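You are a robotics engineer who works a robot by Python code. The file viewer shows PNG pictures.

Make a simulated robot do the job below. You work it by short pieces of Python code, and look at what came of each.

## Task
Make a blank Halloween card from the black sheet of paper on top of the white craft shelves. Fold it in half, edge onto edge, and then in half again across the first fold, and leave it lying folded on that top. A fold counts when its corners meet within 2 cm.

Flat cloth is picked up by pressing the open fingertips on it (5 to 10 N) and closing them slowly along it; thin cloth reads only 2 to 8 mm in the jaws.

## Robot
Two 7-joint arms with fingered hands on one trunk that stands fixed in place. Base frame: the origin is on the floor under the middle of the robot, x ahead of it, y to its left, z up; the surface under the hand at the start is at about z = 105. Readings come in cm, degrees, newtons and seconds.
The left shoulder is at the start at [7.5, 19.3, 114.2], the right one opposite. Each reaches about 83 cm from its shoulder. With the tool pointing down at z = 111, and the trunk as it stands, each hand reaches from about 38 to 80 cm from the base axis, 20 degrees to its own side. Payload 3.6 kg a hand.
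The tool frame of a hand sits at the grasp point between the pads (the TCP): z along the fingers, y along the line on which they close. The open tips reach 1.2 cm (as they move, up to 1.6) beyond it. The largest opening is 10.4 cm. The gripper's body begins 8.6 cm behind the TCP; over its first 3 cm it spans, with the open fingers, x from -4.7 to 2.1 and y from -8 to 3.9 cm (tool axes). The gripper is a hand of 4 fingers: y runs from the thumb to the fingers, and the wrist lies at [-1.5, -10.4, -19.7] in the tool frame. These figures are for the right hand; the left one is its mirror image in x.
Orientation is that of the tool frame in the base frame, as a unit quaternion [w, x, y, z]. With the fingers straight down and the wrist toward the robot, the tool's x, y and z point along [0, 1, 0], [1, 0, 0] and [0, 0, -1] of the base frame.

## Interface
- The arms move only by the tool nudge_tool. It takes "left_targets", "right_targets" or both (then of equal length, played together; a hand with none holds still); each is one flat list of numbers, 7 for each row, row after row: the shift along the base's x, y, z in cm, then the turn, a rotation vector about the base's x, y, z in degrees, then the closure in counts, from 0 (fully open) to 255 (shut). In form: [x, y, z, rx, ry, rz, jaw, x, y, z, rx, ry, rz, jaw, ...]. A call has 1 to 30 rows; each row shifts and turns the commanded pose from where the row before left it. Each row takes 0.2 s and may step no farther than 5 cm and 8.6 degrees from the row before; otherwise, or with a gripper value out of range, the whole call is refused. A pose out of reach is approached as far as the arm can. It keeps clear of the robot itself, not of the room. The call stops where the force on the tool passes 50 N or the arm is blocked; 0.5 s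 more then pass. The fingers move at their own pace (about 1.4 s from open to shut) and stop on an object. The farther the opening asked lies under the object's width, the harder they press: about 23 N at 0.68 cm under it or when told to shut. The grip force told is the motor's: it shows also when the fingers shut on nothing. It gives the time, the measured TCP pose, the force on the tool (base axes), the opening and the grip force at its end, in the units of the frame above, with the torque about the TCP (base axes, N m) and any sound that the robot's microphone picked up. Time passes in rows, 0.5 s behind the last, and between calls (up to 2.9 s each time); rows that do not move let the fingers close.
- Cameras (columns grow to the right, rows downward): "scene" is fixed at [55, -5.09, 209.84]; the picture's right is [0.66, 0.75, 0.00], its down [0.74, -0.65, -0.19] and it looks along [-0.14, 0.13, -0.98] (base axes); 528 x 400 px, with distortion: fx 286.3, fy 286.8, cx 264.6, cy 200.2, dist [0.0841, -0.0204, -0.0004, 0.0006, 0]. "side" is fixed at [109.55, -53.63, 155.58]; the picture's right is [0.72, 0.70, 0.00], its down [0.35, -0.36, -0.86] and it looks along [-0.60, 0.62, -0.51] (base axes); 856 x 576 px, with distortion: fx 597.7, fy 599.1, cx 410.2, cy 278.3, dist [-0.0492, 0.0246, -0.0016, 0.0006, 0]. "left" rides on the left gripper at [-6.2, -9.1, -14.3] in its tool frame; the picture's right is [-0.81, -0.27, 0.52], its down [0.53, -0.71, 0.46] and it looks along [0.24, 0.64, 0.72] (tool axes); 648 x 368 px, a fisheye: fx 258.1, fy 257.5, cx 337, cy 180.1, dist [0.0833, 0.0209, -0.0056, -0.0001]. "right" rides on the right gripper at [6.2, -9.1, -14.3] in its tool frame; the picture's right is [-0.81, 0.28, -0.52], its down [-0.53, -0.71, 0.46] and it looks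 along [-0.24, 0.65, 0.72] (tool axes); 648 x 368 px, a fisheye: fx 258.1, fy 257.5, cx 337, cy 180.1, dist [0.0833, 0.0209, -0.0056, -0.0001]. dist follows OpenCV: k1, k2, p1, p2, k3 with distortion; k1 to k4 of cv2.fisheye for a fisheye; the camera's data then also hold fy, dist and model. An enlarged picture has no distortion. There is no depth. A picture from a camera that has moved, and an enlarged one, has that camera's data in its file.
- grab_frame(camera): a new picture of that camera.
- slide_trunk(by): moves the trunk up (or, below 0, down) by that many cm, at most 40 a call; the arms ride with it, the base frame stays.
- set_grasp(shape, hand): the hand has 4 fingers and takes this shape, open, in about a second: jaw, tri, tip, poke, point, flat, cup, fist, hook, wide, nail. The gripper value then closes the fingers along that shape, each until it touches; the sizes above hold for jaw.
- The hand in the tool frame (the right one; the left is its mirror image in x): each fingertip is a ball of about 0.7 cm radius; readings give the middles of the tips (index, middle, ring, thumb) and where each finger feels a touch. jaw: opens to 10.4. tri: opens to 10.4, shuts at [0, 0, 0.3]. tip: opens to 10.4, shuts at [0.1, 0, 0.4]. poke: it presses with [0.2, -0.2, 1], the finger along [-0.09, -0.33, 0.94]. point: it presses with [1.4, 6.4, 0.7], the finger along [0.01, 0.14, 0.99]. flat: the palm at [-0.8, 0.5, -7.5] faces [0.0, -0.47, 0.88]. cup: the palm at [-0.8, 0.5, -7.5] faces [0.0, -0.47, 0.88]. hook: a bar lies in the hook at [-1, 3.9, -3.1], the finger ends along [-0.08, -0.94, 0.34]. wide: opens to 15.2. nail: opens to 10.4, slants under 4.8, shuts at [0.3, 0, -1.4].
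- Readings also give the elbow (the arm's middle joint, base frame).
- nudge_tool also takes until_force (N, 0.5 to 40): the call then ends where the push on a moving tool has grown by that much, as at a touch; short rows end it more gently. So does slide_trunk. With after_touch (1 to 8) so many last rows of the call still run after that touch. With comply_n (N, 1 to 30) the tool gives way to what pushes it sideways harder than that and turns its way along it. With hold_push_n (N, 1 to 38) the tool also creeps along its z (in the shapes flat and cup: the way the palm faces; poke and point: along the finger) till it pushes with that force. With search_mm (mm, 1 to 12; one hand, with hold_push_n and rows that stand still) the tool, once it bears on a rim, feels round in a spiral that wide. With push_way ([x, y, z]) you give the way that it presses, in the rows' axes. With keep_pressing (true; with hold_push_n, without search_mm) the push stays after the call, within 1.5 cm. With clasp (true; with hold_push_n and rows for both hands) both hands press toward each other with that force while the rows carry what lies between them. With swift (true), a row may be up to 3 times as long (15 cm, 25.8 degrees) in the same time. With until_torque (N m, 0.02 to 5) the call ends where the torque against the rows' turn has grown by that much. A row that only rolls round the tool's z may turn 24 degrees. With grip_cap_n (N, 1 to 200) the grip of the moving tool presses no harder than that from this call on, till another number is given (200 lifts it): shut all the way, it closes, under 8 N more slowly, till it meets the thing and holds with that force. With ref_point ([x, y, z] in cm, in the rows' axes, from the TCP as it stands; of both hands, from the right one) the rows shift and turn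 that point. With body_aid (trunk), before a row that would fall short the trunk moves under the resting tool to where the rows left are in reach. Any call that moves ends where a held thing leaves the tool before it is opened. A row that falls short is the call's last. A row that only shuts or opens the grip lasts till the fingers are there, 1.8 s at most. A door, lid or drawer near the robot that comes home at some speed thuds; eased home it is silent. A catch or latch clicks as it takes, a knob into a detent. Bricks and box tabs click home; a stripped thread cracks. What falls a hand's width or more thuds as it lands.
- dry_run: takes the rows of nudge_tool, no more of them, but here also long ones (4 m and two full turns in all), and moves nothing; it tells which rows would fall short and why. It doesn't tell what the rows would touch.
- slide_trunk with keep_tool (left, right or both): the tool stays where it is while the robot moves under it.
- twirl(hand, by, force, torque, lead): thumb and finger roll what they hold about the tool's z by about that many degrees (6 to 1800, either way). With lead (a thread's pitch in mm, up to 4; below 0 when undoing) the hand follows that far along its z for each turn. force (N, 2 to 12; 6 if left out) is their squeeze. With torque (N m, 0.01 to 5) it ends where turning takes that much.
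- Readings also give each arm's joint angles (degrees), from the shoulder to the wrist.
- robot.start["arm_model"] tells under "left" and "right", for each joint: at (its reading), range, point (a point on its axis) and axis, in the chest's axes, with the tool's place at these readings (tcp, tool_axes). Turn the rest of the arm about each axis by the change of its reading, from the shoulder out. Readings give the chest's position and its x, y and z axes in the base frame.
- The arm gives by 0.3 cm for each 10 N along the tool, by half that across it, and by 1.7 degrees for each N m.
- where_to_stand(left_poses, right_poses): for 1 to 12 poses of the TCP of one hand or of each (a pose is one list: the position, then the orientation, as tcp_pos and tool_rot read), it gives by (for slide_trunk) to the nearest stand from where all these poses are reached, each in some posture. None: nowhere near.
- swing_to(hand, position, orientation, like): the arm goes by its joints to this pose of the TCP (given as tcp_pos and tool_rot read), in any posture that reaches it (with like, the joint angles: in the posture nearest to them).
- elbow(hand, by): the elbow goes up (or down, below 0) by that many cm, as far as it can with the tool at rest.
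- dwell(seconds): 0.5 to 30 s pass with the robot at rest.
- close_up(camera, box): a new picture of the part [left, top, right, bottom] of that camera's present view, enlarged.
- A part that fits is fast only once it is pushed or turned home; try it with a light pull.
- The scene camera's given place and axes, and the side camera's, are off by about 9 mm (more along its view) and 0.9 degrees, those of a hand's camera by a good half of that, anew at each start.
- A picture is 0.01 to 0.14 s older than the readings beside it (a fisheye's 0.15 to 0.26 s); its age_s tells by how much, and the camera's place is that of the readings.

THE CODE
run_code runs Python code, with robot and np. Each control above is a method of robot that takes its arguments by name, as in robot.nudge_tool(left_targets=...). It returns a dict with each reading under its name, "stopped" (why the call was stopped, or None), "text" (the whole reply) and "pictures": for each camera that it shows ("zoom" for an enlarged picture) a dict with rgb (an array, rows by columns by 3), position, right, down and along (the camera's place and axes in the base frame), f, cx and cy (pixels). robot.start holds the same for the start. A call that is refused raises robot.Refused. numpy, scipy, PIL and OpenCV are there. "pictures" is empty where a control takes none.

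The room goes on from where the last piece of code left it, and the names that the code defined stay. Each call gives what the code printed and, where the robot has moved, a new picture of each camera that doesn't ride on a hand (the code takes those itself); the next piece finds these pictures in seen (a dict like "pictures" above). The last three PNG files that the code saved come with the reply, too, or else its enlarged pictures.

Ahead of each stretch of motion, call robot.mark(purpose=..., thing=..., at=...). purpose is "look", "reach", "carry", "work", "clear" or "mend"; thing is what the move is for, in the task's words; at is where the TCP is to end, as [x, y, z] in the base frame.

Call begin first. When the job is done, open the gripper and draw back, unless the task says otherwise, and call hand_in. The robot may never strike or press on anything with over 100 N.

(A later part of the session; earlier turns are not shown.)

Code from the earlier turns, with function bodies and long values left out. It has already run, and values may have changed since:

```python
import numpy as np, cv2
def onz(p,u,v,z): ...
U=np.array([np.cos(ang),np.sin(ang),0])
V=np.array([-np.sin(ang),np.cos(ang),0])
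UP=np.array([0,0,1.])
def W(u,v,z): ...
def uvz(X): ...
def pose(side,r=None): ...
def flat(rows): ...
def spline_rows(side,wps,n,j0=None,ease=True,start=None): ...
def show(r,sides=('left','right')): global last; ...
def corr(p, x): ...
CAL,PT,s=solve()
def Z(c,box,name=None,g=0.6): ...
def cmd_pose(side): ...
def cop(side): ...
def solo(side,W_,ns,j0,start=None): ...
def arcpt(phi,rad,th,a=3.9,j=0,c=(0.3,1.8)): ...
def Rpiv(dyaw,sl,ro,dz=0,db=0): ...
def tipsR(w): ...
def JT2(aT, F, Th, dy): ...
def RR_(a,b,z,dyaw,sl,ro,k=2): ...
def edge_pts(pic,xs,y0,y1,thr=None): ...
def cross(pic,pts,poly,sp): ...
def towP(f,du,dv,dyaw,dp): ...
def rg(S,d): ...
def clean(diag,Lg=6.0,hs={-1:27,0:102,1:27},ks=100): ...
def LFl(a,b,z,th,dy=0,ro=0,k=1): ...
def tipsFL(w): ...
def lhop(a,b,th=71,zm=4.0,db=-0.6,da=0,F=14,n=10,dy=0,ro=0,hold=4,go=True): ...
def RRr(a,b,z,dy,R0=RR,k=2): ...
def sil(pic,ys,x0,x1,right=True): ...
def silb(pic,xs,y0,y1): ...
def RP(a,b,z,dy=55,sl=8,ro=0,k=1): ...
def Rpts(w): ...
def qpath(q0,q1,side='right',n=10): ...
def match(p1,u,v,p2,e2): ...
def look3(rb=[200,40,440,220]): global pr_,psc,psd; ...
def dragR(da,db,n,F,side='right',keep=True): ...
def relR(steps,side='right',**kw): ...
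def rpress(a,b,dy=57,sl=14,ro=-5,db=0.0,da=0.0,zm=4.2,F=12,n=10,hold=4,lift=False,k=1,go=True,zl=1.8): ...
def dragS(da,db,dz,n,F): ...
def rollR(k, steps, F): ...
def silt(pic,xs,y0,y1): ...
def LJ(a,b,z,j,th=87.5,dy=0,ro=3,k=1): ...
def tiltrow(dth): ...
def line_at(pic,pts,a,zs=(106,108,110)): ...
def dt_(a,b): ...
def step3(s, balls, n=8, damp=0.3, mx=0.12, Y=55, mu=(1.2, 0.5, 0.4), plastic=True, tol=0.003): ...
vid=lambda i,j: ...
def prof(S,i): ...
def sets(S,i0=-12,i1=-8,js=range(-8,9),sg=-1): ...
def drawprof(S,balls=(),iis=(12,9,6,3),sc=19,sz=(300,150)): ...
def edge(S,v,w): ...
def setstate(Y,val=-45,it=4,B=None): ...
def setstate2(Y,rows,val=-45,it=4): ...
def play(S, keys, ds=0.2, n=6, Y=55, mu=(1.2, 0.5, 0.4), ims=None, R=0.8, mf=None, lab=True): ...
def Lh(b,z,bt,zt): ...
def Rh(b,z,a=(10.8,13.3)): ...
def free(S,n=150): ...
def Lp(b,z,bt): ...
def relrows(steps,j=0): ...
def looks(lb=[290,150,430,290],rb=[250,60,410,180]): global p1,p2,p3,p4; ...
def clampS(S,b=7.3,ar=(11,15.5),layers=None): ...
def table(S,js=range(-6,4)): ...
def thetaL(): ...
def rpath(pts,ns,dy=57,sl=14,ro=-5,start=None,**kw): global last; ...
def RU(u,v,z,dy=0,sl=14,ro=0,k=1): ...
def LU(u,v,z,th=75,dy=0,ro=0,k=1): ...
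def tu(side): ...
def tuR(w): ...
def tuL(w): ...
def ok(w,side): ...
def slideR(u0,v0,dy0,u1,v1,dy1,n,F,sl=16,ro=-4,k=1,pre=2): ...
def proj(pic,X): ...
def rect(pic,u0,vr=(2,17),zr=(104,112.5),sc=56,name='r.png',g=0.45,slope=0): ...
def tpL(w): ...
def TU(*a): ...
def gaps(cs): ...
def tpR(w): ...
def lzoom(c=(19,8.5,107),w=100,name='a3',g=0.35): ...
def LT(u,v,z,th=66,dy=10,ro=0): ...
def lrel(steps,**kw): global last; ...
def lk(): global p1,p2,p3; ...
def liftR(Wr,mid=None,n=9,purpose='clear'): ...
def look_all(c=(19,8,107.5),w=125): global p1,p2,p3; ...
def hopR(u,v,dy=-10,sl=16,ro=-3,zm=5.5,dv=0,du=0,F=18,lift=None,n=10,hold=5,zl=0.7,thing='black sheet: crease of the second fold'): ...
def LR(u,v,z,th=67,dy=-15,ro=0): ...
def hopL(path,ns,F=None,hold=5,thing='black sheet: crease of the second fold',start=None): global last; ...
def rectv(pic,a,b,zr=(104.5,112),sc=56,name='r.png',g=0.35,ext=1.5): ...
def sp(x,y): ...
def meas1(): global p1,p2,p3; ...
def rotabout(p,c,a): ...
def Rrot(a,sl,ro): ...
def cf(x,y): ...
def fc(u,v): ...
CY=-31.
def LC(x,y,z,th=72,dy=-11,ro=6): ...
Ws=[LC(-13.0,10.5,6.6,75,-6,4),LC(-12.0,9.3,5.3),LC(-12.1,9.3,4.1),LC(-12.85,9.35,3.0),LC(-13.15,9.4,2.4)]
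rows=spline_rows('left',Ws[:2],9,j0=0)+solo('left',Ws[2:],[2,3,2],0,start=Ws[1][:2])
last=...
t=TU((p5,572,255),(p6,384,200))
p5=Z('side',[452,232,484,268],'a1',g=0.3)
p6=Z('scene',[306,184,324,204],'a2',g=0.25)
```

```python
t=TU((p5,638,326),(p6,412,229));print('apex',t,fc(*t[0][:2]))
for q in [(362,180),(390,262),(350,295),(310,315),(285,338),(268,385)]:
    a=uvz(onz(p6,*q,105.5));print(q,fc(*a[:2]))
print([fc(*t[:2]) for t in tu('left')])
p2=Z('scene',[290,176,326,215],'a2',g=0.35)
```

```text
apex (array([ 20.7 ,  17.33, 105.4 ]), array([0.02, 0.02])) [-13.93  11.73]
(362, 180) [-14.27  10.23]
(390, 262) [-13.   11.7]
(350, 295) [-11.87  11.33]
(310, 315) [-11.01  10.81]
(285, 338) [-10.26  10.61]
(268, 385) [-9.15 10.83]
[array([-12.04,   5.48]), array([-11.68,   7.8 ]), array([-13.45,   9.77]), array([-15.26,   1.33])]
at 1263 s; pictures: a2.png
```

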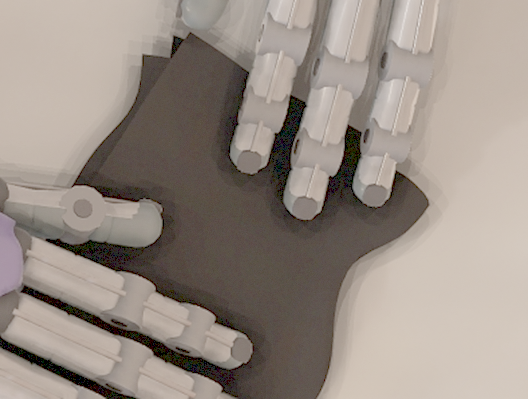

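```python
w=LC(-13.1,10.85,0.5,74,-6,14);print(tuL(w),tpL(w))
hopL([LC(-13.15,9.8,1.9,73,-9,9),LC(-13.0,10.7,1.7,74,-6,14),LC(-13.0,10.75,0.55,74,-6,14)],[3,3,3],F=None,start=LC(-13.2,9.6,0.8)[:2])
r=robot.nudge_tool(left_targets=[0]*7*5,hold_push_n=5,push_way=[0,0,-1],keep_pressing=True);show(r,('left',));print([fc(*t[:2]) for t in tu('left')])
p5=Z('side',[452,232,484,268],'a1',g=0.3);p6=Z('scene',[306,184,324,204],'a2',g=0.25)
```

```text
[[20.4, 12.0, 106.6], [21.7, 14.0, 105.8], [21.0, 16.1, 105.5], [15.7, 9.9, 108.2]] {'wrist': [-3.2, 19.6, 116.1], 'cam': [-1.2, 10.8, 113.3], 'body': [13.9, 19.4, 109.2], 'thenar': [4.3, 12.3, 108.8]}
None [0.2, 0.4, 1.0] [[20.4, 11.9, 106.8], [21.7, 13.8, 106.3], [21.0, 16.2, 105.8], [15.7, 9.9, 108.4]]
t 1267.0 stopped None
left tcp uvz [ 12.11  12.8  101.28] F [0.3, 1.4, 4.0] T [-0.21, -0.35, 0.1] gap 9.61 grip 0.1 q [2.9, 86.0, 32.0, 114.1, 127.1, -52.2, -31.2] elbow [-29.07   6.82 113.01]
   tips [[20.46, 11.97, 106.71], [21.7, 14.01, 106.15], [21.0, 16.26, 105.68], [15.74, 9.92, 108.3]]
  | left_mean force: [0.07, 0.82, 3.04]
  | left_still pressing with: 5
  | right_mean force: [0.74, -0.83, 23.55]
  | right_still pressing with: 24
  | left joints allow a turn about the tool's z of: [160.0, -210.0]
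  | chest position: [5.56, 0.03, 115.58]
[array([-11.36,   7.06]), array([-11.36,   9.39]), array([-13.14,  11.  ]), array([-14.39,   2.79])]
at 1267 s; pictures: scene, side, a1.png, a2.png
```

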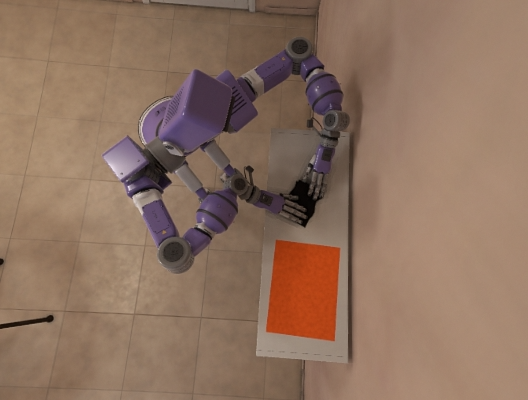

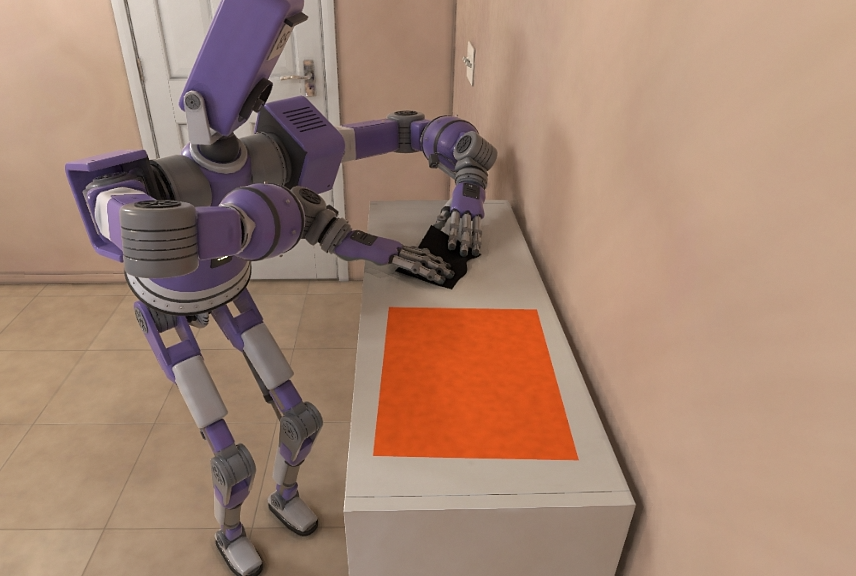

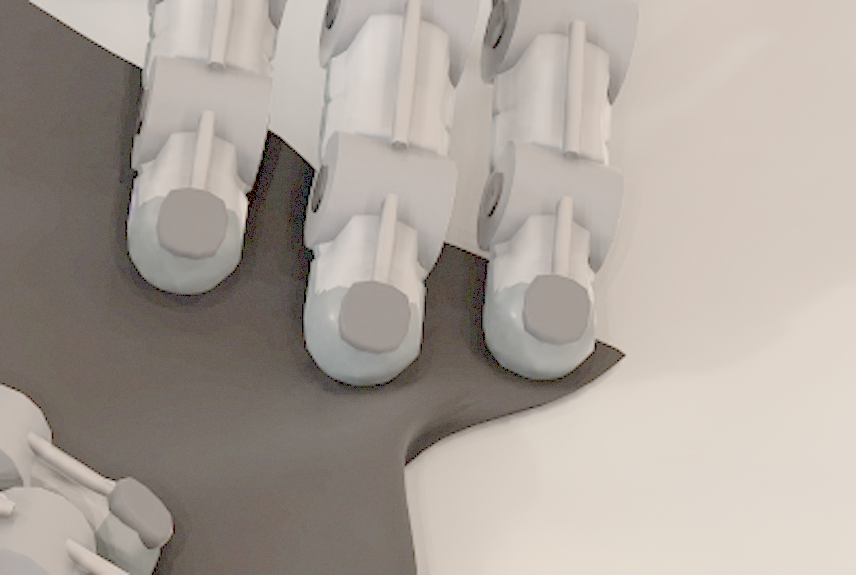

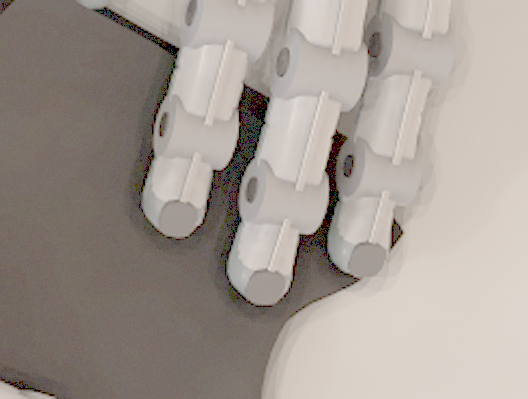

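```python
xh=U*np.cos(np.radians(CY))+V*np.sin(np.radians(CY));yh=-U*np.sin(np.radians(CY))+V*np.cos(np.radians(CY))
d=-xh*0.2
robot.mark(purpose='mend',thing='black sheet: pucker in the second fold',at=(pose('left')[0]+6*d).round(1).tolist())
r=robot.nudge_tool(left_targets=flat([[*d,0,0,0,0]]*6)+[0]*14,hold_push_n=6,push_way=[0,0,-1],keep_pressing=True);show(r,('left',));print([fc(*t[:2]) for t in tu('left')])
p5=Z('side',[452,232,484,268],'a1',g=0.3);p6=Z('scene',[306,184,324,204],'a2',g=0.25);p1=Z('side',[400,205,495,295],'a3',g=0.35)
```

```text
t 1269.1 stopped None
left tcp uvz [ 11.11  13.26 101.04] F [0.2, -1.8, 7.2] T [-0.24, -0.54, -0.13] gap 9.61 grip 0.1 q [3.4, 83.9, 32.7, 113.1, 126.8, -55.0, -32.9] elbow [-29.54   6.57 111.95]
   tips [[19.42, 12.31, 106.52], [20.68, 14.41, 105.94], [20.02, 16.46, 105.68], [14.67, 10.28, 108.06]]
  | left_mean force: [0.86, -2.57, 5.89]
  | left_still pressing with: 6
  | right_mean force: [1.6, -0.12, 24.04]
  | right_still pressing with: 24
  | left joints allow a turn about the tool's z of: [150.0, -220.0]
  | chest position: [5.56, -0.02, 115.58]
[array([-12.46,   6.75]), array([-12.42,   9.22]), array([-14.1 ,  10.66]), array([-15.45,   2.61])]
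at 1269 s; pictures: scene, side, a1.png, a2.png, a3.png
```

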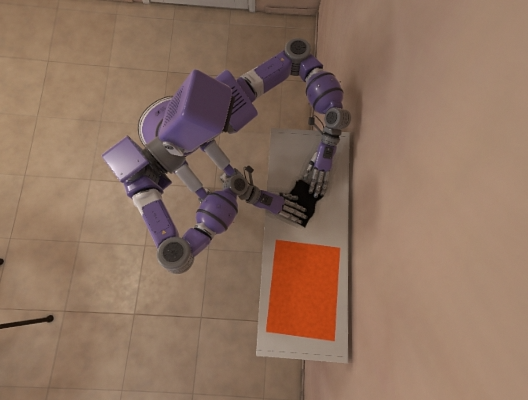

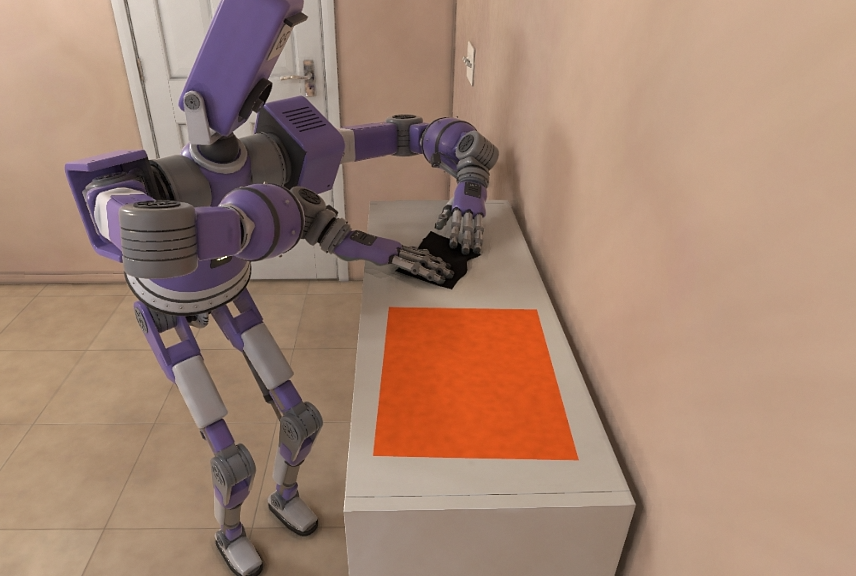

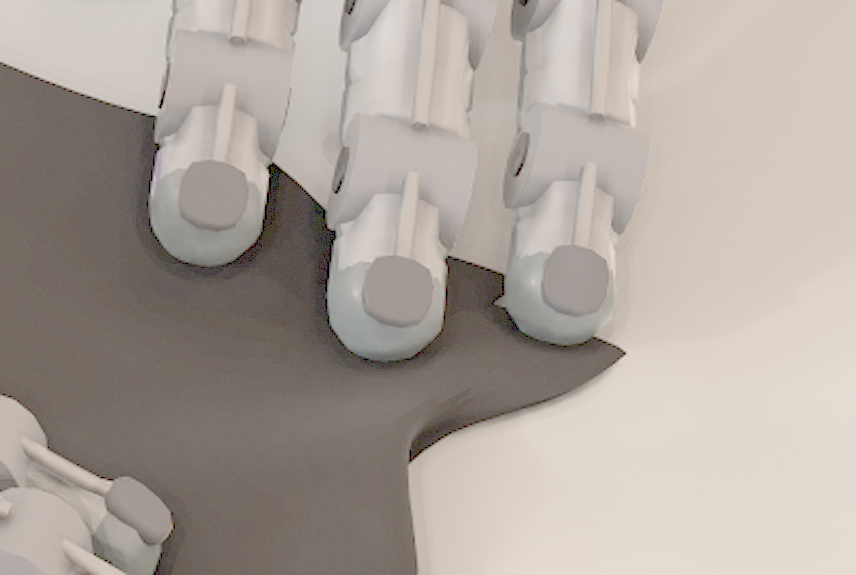

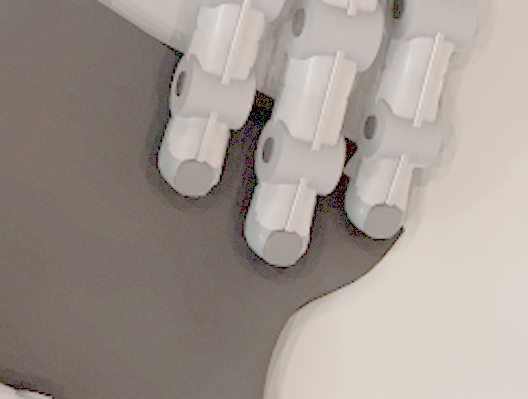

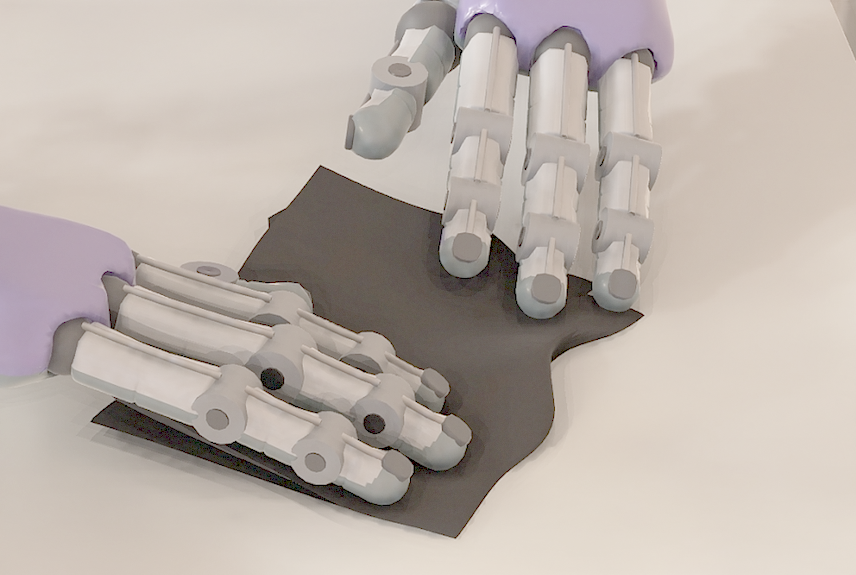

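```python
w=LC(-10.5,10.1,0.7,70,-12,3);print(tuL(w),tpL(w),[fc(*t[:2]) for t in tuL(w)],[fc(*t[:2]) for t in tu('right')])
hopL([LC(-14.1,10.6,2.4,73,-7,12),LC(-11.0,10.0,2.8,71,-11,5),LC(-10.5,10.0,2.2,70,-12,3),w],[3,4,2,4],F=22,hold=8)
p5=Z('side',[452,232,484,268],'a1',g=0.3);p2=Z('scene',[290,176,326,215],'a2',g=0.35);p1=Z('side',[400,205,495,295],'a3',g=0.35)
```

```text
[[21.7, 9.9, 106.0], [23.4, 11.9, 105.7], [22.8, 14.2, 105.7], [16.8, 8.1, 106.8]] {'wrist': [-1.8, 18.1, 114.9], 'cam': [-0.4, 9.7, 110.7], 'body': [15.7, 17.4, 109.4], 'thenar': [5.6, 11.5, 107.0]} [array([-9.25,  5.88]), array([-8.82,  8.47]), array([-10.52,  10.13]), array([-12.52,   1.81])] [array([-5.82,  8.52]), array([-3.64,  9.94]), array([-1.33,  9.59]), array([-7.67,  3.44])]
None [-0.5, 0.5, 2.1] [[21.9, 9.8, 106.2], [23.4, 11.7, 105.9], [22.9, 14.3, 106.2], [16.9, 8.0, 107.2]]
t 1274.3 stopped None
left tcp uvz [14.2  12.41 99.5 ] F [1.0, -2.9, 22.1] T [-1.08, -1.38, 0.02] gap 9.61 grip 0.2 q [1.6, 86.7, 28.0, 117.4, 127.6, -41.8, -45.0] elbow [-29.14   7.16 112.74]
   tips [[21.77, 10.0, 105.79], [23.3, 12.01, 105.69], [22.89, 14.25, 105.71], [16.77, 8.06, 106.23]]
  | left_mean force: [-0.71, 0.76, 13.9]
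  | left_still pressing with: 22
  | right_mean force: [2.18, 0.0, 23.43]
  | right_still pressing with: 24
  | left joints allow a turn about the tool's z of: [160.0, -200.0]
  | chest position: [5.48, -0.09, 115.52]
cop [ 22.78  12.69 105.05]
at 1274 s; pictures: scene, side, a1.png, a2.png, a3.png
```

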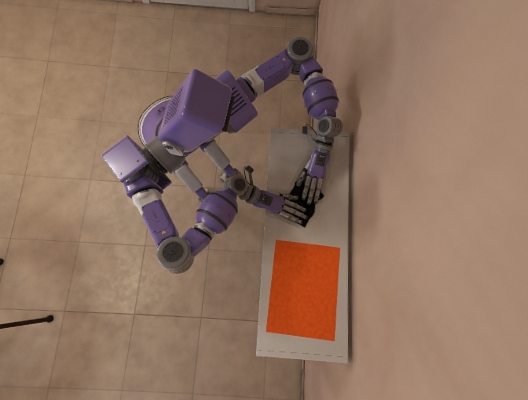

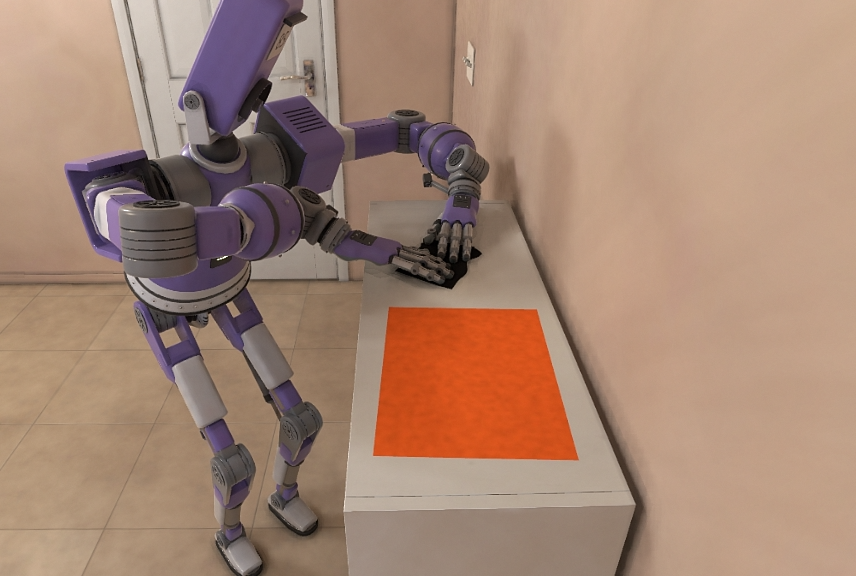

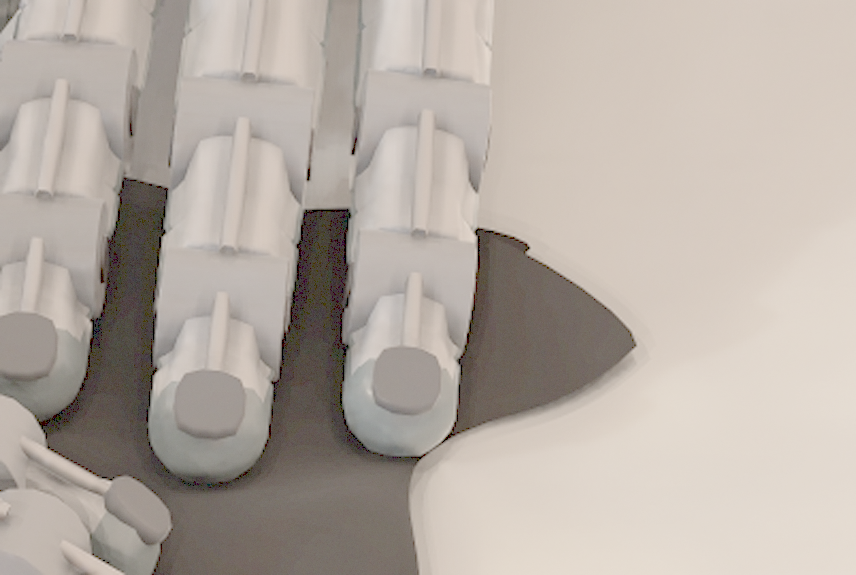

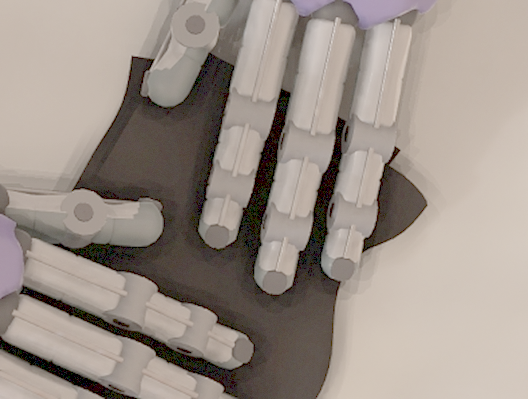

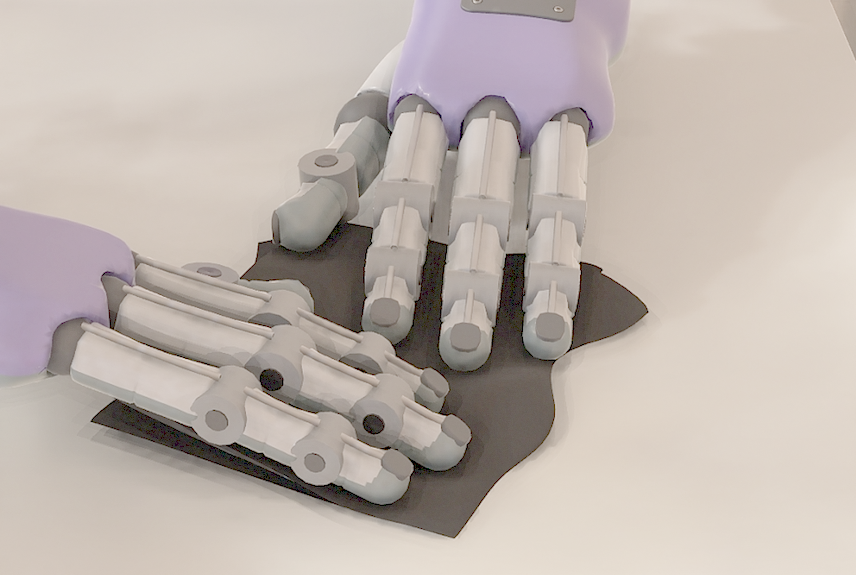

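```python
m=cf(-6.7,2.5);w=RU(*m,0.7,-23,9,-3);print(m,[fc(*t[:2]) for t in tuR(w)],tuR(w),tpR(w))
p,R=pose('right');st=cmd_pose('right')
m1=cf(-5.0,6.0)
Ws=[(p+UP*2.2,st[1],0),RU(*m1,3.8,-22,9,-1),RU(*m,3.2,-23,9,-3),w]
rows=spline_rows('right',Ws,13,j0=0,start=st);t=robot.dry_run(right_targets=flat(rows))['text'][:200].split('\n')[0];print(t)
if t.startswith('every'):
    robot.mark(purpose='mend',thing='black sheet: kink in the front edges',at=w[0].round(1).tolist())
    r=robot.nudge_tool(right_targets=flat(rows));print(r['stopped'],r['right_contact_force'])
    r=robot.nudge_tool(right_targets=[0]*7*8,hold_push_n=24,push_way=[0,0,-1],keep_pressing=True);show(r,('right',));print(uvz(cop('right')))
    meas1()
```

```text
[22.14  5.69] [array([-8.92,  1.06]), array([-6.74,  2.48]), array([-4.41,  1.9 ]), array([-10.92,  -3.76])] [[19.5, 5.6, 105.8], [22.1, 5.7, 105.7], [23.8, 4.0, 106.1], [15.3, 2.5, 106.6]] {'wrist': [12.2, -17.9, 115.8], 'cam': [6.5, -12.3, 110.7], 'thenar': [11.7, -8.6, 107.1]}
every row is in reach
None [-0.7, 0.0, 1.8]
t 1279.7 stopped None
right tcp uvz [17.41 -2.85 99.95] F [-0.6, -0.8, 23.7] T [0.76, -2.01, -0.09] gap 0.01 grip 0.0 q [138.3, 4.9, -99.8, 135.5, 44.5, -91.7, 110.6] elbow [ 38.54 -25.41 124.05]
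   tips [[19.4, 5.46, 105.78], [21.93, 5.58, 105.73], [23.46, 3.75, 105.79], [14.96, 2.37, 106.04]]
  | left_mean force: [0.45, -0.82, 20.9]
  | left_still pressing with: 22
  | right_mean force: [-3.3, -1.93, 13.61]
  | right_still pressing with: 24
  | right_touch: [[1.18, 9.63, -2.19], -, -, -]
  | right joints allow a turn about the tool's z of: [70.0, -70.0]
  | chest position: [5.36, -0.1, 115.65]
[ 21.49   5.04 105.05]
at 1280 s; pictures: scene, side, a1.png, a2.png
```

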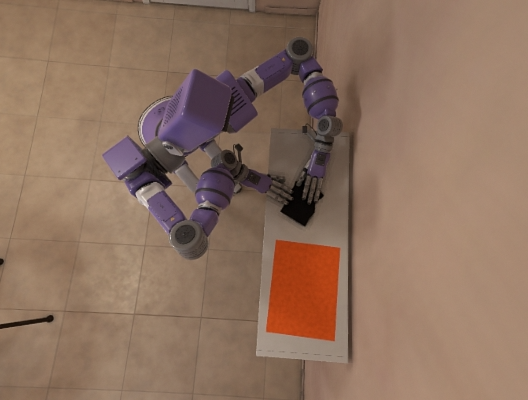

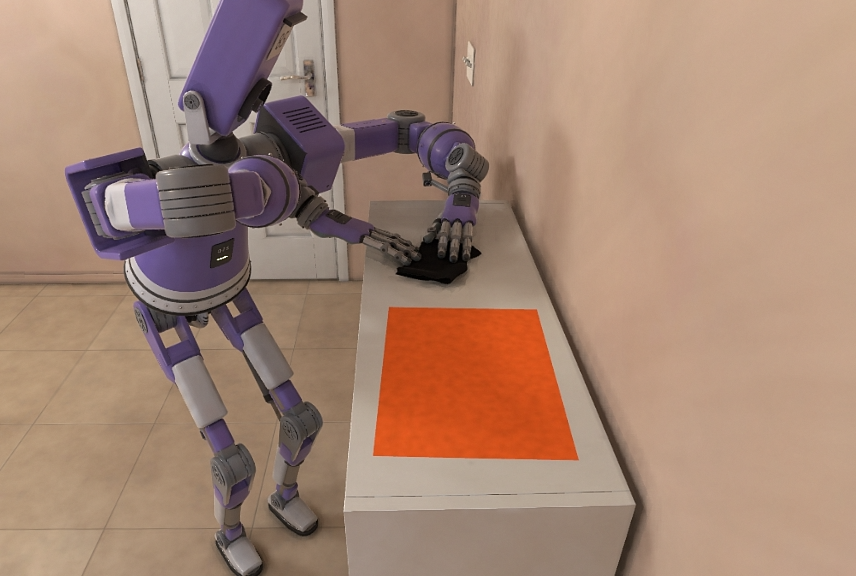

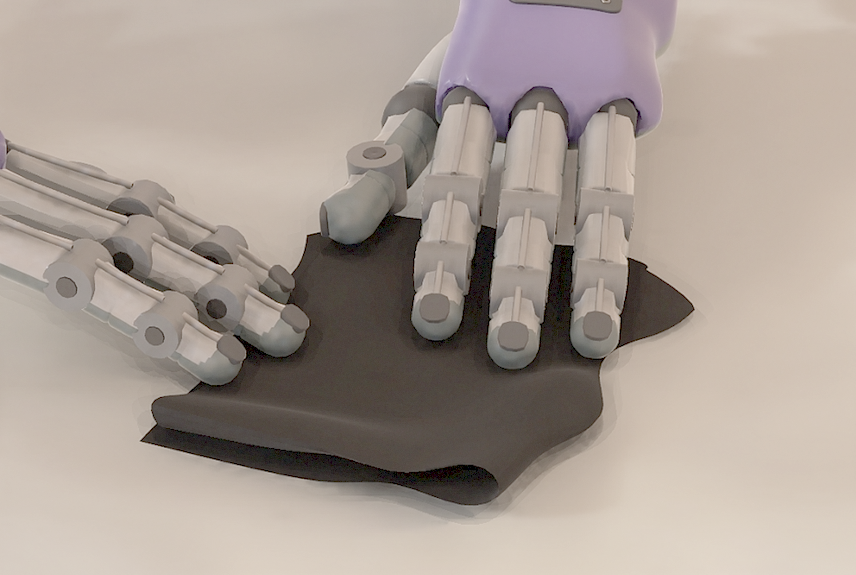

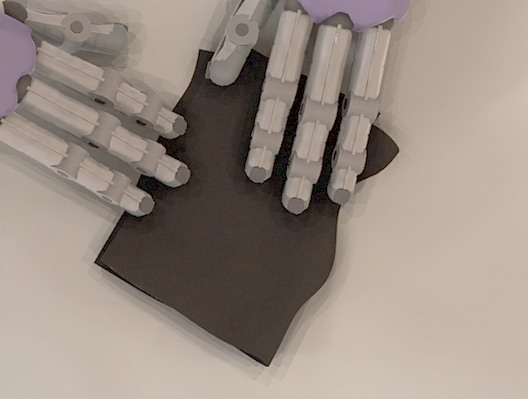

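```python
def liftboth(wl,wr,n=16,purpose='clear'):
    global last
    pl,Rl=pose('left');stl=cmd_pose('left');pr,Rr=pose('right');sr=cmd_pose('right')
    WL=[(pl+UP*2.0,stl[1],0),(pl+UP*5.0,stl[1],0),wl];WR=[(pr+UP*2.4,sr[1],0),(pr+UP*5.0,sr[1],0),wr]
    rl=spline_rows('left',WL,n,j0=0,start=stl);rr=spline_rows('right',WR,n,j0=0,start=sr)
    t=robot.dry_run(left_targets=flat(rl),right_targets=flat(rr))['text'][:200].split('\n')[0];print(t)
    if not t.startswith('every'): return
    robot.mark(purpose=purpose,thing='black sheet',at=wl[0].round(1).tolist())
    r=robot.nudge_tool(left_targets=flat(rl),right_targets=flat(rr));last={**last,**r};print(r['stopped'],tu('left'),tu('right'))
liftboth(LU(14.5,21.0,6.5,80,6),RU(28.5,-0.5,9.0,0,16,-3))
p1=Z('side',[385,205,495,295],'a1',g=0.45);p2=Z('scene',[275,170,334,227],'a2',g=0.45);p3=lzoom((18,11.5,106.5),125)
```

```text
every row is in reach
None [[13.4, 18.8, 111.8], [13.9, 21.1, 111.0], [13.1, 23.2, 111.7], [9.6, 15.5, 113.7]] [[26.2, -1.9, 113.9], [28.3, -0.7, 114.1], [30.5, -1.6, 114.4], [23.3, -6.0, 115.8]]
at 1284 s; pictures: scene, side, a1.png, a2.png, a3.png
```

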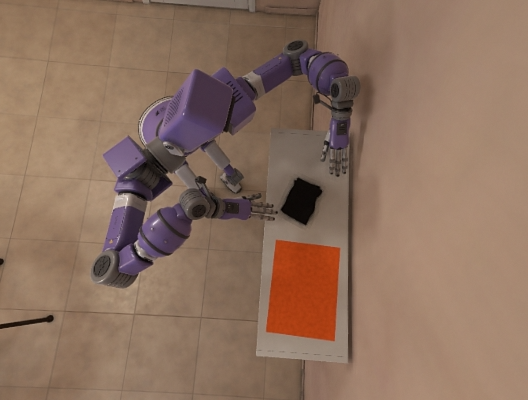

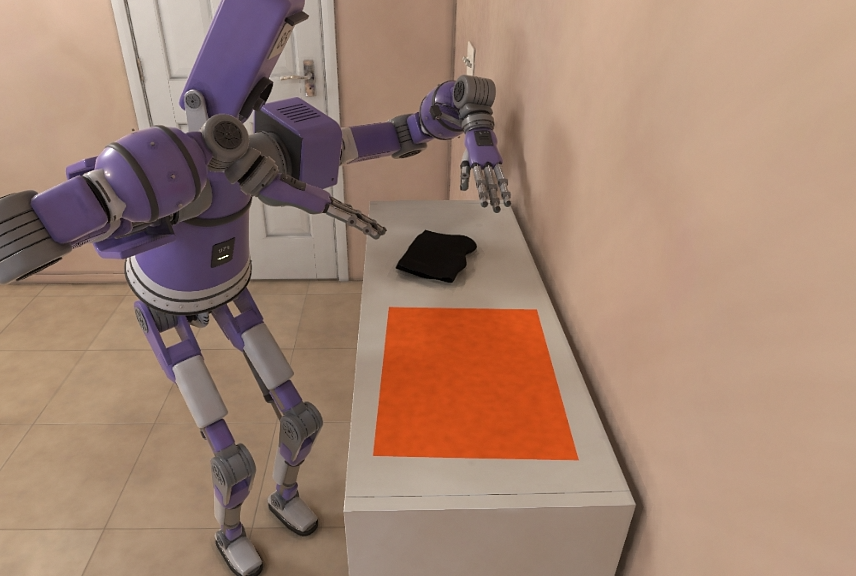

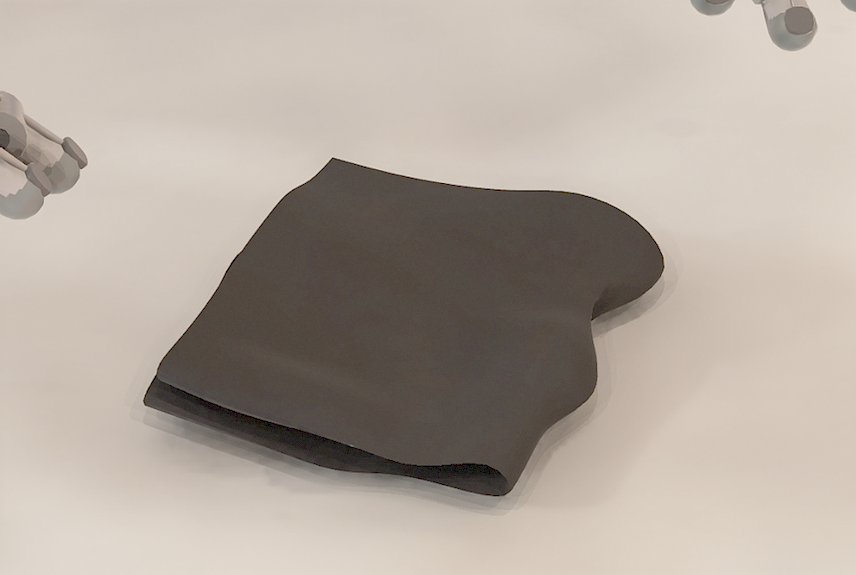

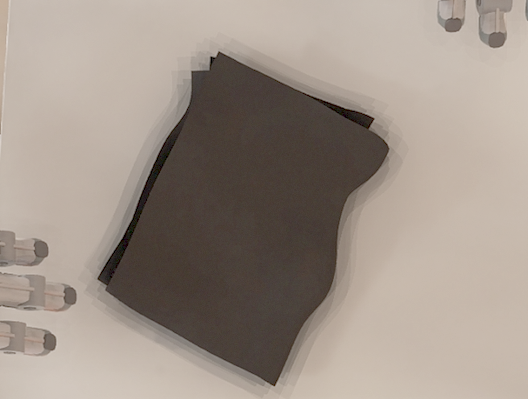

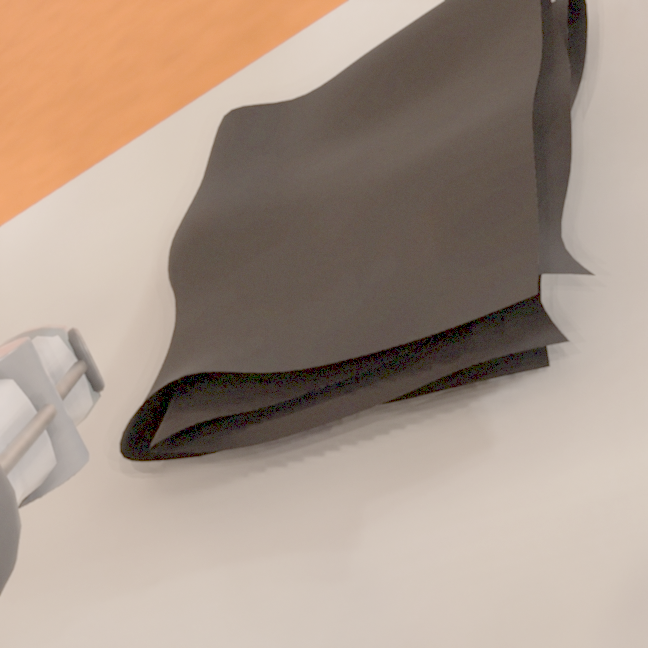

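```python
p4=Z('right',[245,65,365,175],'a1',g=0.3)
p5=lzoom((15.5,7.2,106.3),50,'a2',g=0.25)
def rzoom(c,w=50,name='a3',g=0.3):
    f=robot.grab_frame(camera='right')['pictures']['right'];f=corr(f,CAL['right'])
    d=W(*c)-np.array(f['position']);x,y,z=d@np.array(f['right']),d@np.array(f['down']),d@np.array(f['along'])
    rr=np.hypot(x,y);th=np.arctan2(rr,z);td=th*(1+0.0833*th**2+0.0209*th**4);u,v=337+258.1*td*x/rr,180.1+257.5*td*y/rr
    return Z('right',[int(u-w/2),int(max(v-w/2,0)),int(u+w/2),int(v+w/2)],name,g=g)
p6=rzoom((16,7.2,106.3),44)
```

```text
at 1284 s; pictures: a1.png, a2.png, a3.png
```

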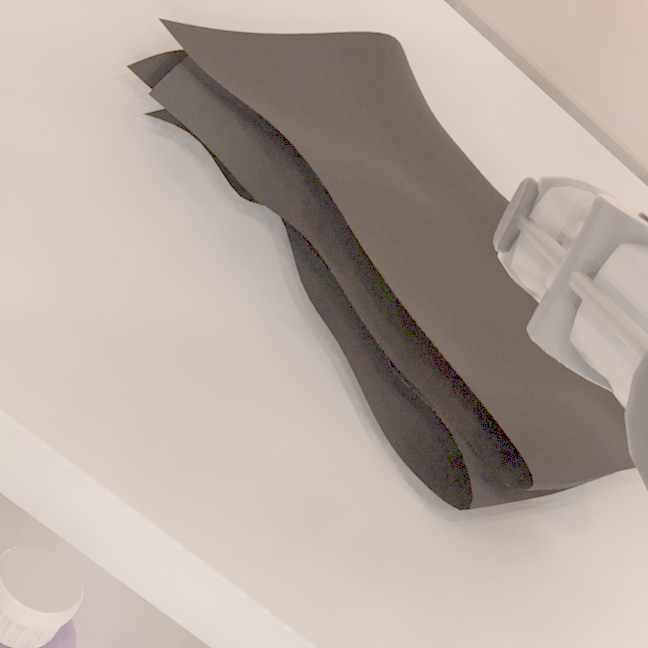

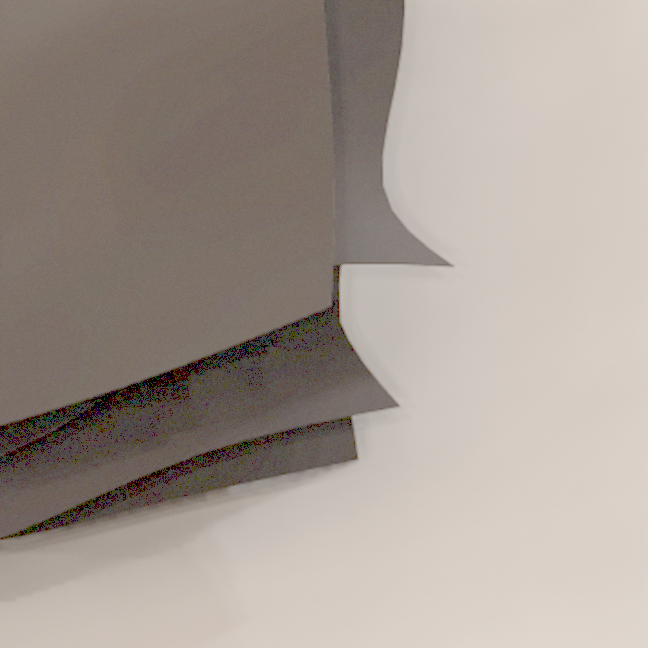

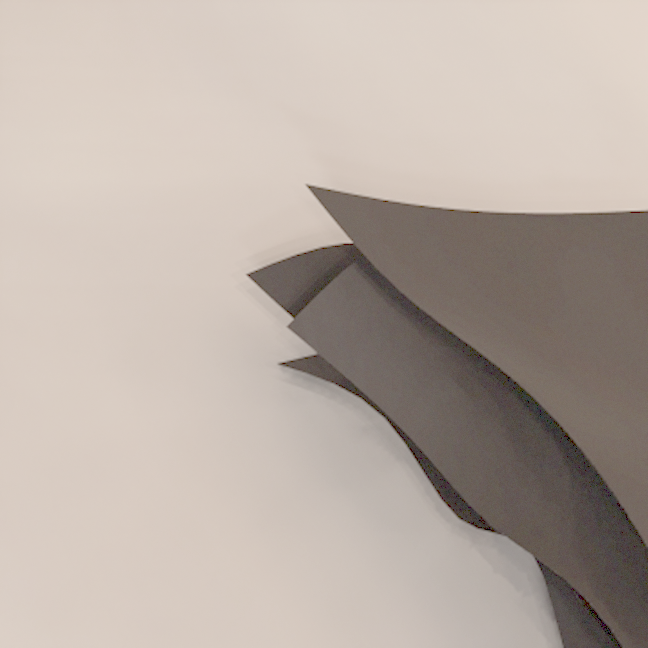

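```python
cs={'D':TU((p5,332,307),(p6,306,184)),'A':TU((p5,455,266),(p6,286,326)),'B':TU((p5,400,406),(p6,245,274)),'C':TU((p5,357,458),(p6,277,364))}
for k,v in cs.items(): print(k,v)
print(gaps(cs))
cs2={'D':TU((p5,332,307),(p6,306,184),(p1,332,157),(p2,219,51)),'A':TU((p5,455,266),(p6,286,326),(p2,191,72)),'B':TU((p5,400,406),(p6,245,274),(p2,210,56))}
for k,v in cs2.items(): print(k,v)
m1=TU((p1,157,376),(p4,533,487),(p2,105,290));m2=TU((p1,143,403),(p4,468,508),(p2,97,279));print('M1',m1,'M2',m2,np.linalg.norm(m1[0]-m2[0]))
print('K',TU((p1,507,494),(p2,275,385)),'ear',TU((p1,664,262),(p2,389,150)))
rectv(p4,(15.8,6.8),(27.0,1.5),zr=(104.5,110.5),name='a2.png');rectv(p3,(19.9,16.3),(15.3,7.0),zr=(104.3,110),name='a1.png',g=0.3,ext=1.5)
```

```text
D (array([ 14.63,   7.27, 107.39]), array([0.22, 0.22]))
A (array([ 15.46,   5.95, 106.47]), array([0.22, 0.22]))
B (array([ 14.54,   7.  , 106.06]), array([0.22, 0.22]))
C (array([ 15.3 ,   7.32, 105.16]), array([0.21, 0.21]))
{'DA': 1.81, 'DB': 1.36, 'DC': 2.33, 'AB': 1.45, 'AC': 1.9, 'BC': 1.22}
D (array([ 14.56,   7.43, 107.37]), array([0.29, 0.21, 0.06, 0.15]))
A (array([ 15.42,   6.07, 106.47]), array([0.27, 0.19, 0.13]))
B (array([ 14.47,   7.11, 106.08]), array([0.26, 0.22, 0.13]))
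M1 (array([ 27.29,   1.82, 107.38]), array([0.13, 0.11, 0.1 ])) M2 (array([ 26.51,   1.47, 106.12]), array([0.11, 0.09, 0.07])) 1.5226621424334335
K (array([ 31.66,  10.6 , 105.92]), array([0.09, 0.09])) ear (array([ 19.21,  16.6 , 105.98]), array([0.02, 0.02]))
at 1284 s; pictures: a2.png, a1.png
```

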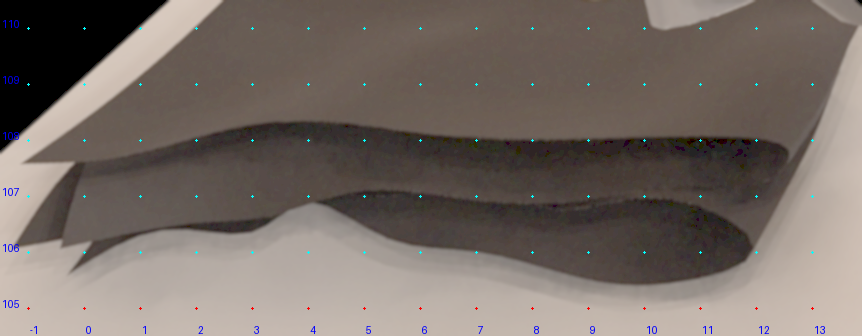

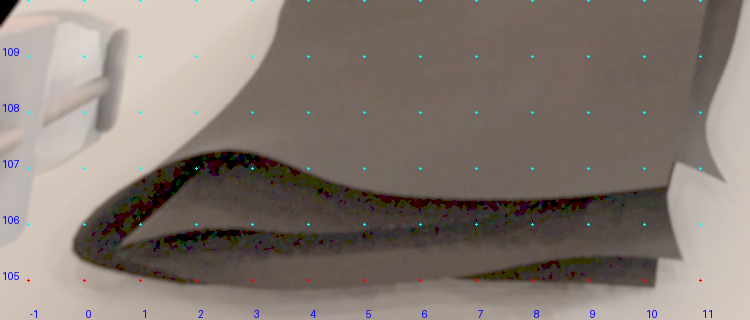

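```python
CO=np.array([26.9,1.2]);CY=-27.5
def RI(x,y,z,dy,sl,ro):
    q=cf(x,y);return RU(q[0],q[1],z,dy,sl,ro,0)
w=RI(-0.2,1.2,0.95,2,18,-7);print(tuR(w),[fc(*t[:2]) for t in tuR(w)])
Ws=[RI(-0.2,1.2,4.2,2,18,-7),w]
rr=spline_rows('right',Ws,13,j0=0)
ql=cf(-17.0,0.6);wl=LR(ql[0],ql[1],2.2,70,-12,2);print(tuL(wl),tpL(wl))
rl=spline_rows('left',[LU(12,13,5.5,75,-5),wl],13,j0=0)
t=robot.dry_run(left_targets=flat(rl),right_targets=flat(rr))['text'][:200].split('\n')[0];print(t)
if t.startswith('every'):
    robot.mark(purpose='mend',thing='black sheet: raise the open corner',at=w[0].round(1).tolist())
    r=robot.nudge_tool(left_targets=flat(rl),right_targets=flat(rr));last={**last,**r};print(r['stopped'],r['right_contact_force'],tu('left'),tu('right'))
    p1=Z('side',[385,205,495,295],'a1',g=0.45);p2=Z('scene',[275,170,334,227],'a2',g=0.45);p3=rzoom((18,7,107),110)
```

```text
[[27.3, 2.4, 106.0], [29.6, 3.6, 105.8], [31.8, 2.9, 106.4], [24.7, -2.1, 107.2]] [array([-0.2 ,  1.25]), array([1.29, 3.38]), array([3.56, 3.77]), array([-0.43, -3.94])]
[[11.0, 5.3, 107.4], [12.7, 7.3, 107.1], [12.1, 9.6, 107.2], [6.1, 3.5, 108.2]] {'wrist': [-12.5, 13.4, 116.5], 'cam': [-11.1, 5.1, 112.2], 'body': [5.0, 12.8, 111.0], 'thenar': [-5.1, 6.9, 108.4]}
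every row is in reach
None [-0.3, -0.2, 1.4] [[11.3, 5.4, 107.3], [12.7, 7.3, 106.7], [12.3, 9.7, 107.2], [6.3, 3.5, 108.2]] [[27.3, 2.6, 105.6], [29.4, 3.7, 105.8], [31.6, 2.9, 106.3], [24.6, -1.9, 107.0]]
at 1288 s; pictures: scene, side, a1.png, a2.png, a3.png
```

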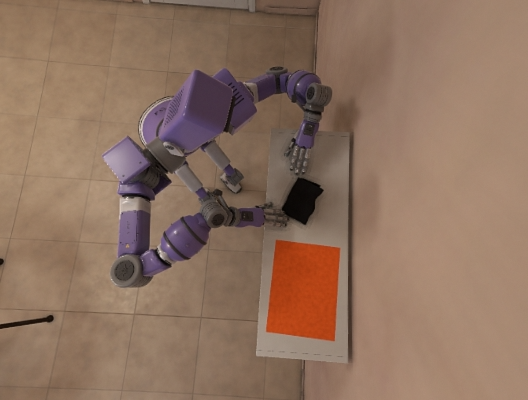

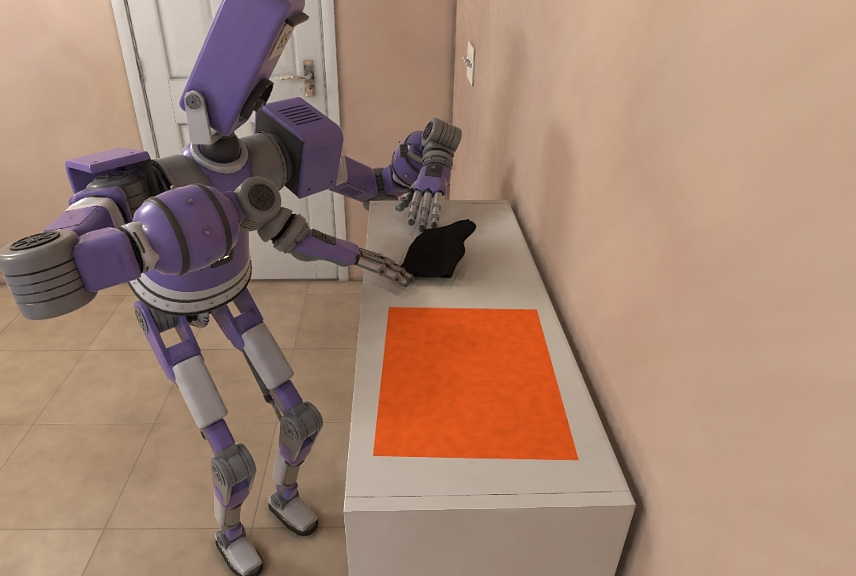

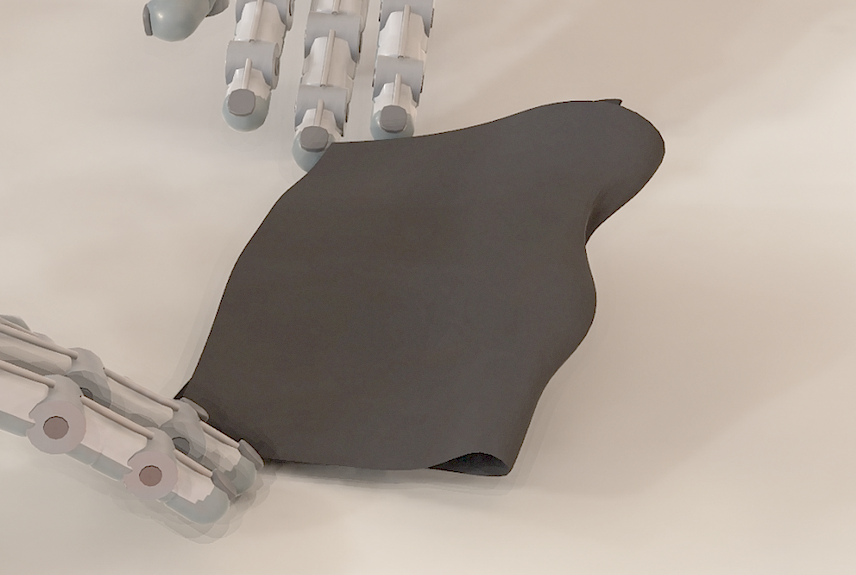

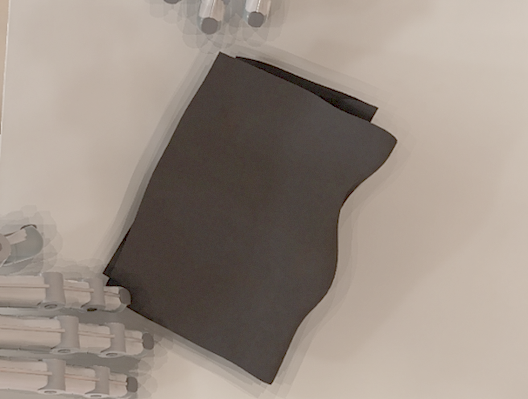

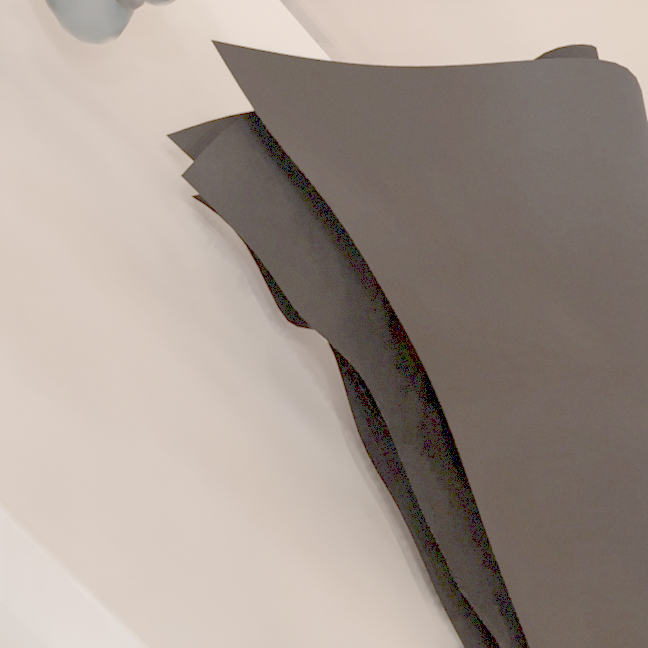

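```python
p4=lzoom((17,9,106.5),150,'a1',g=0.3)
for n,t in [('inner',TU((p1,620,99),(p2,378,107))),('ear',TU((p1,664,148),(p2,397,141))),('D',TU((p1,331,143),(p2,220,52),(p3,211,40))),('B',TU((p2,236,57),(p3,166,135)))]: print(n,t,fc(*t[0][:2]))
for z in (105.05,105.5): a=uvz(onz(p3,193,196,z));print(a.round(2),fc(*a[:2]))
```

```text
inner (array([ 18.03,  15.23, 110.55]), array([0.03, 0.03])) [-14.35   8.35]
ear (array([ 19.57,  16.3 , 109.74]), array([0., 0.])) [-13.47  10.01]
D (array([ 14.58,   7.51, 107.68]), array([0.12, 0.08, 0.09])) [-13.84  -0.09]
B (array([ 14.33,   8.64, 105.72]), array([0., 0.])) [-14.59   0.8 ]
[ 14.92   9.6  105.05] [-14.51   1.92]
[ 15.36   8.13 105.5 ] [-13.44   0.82]
at 1288 s; pictures: a1.png
```

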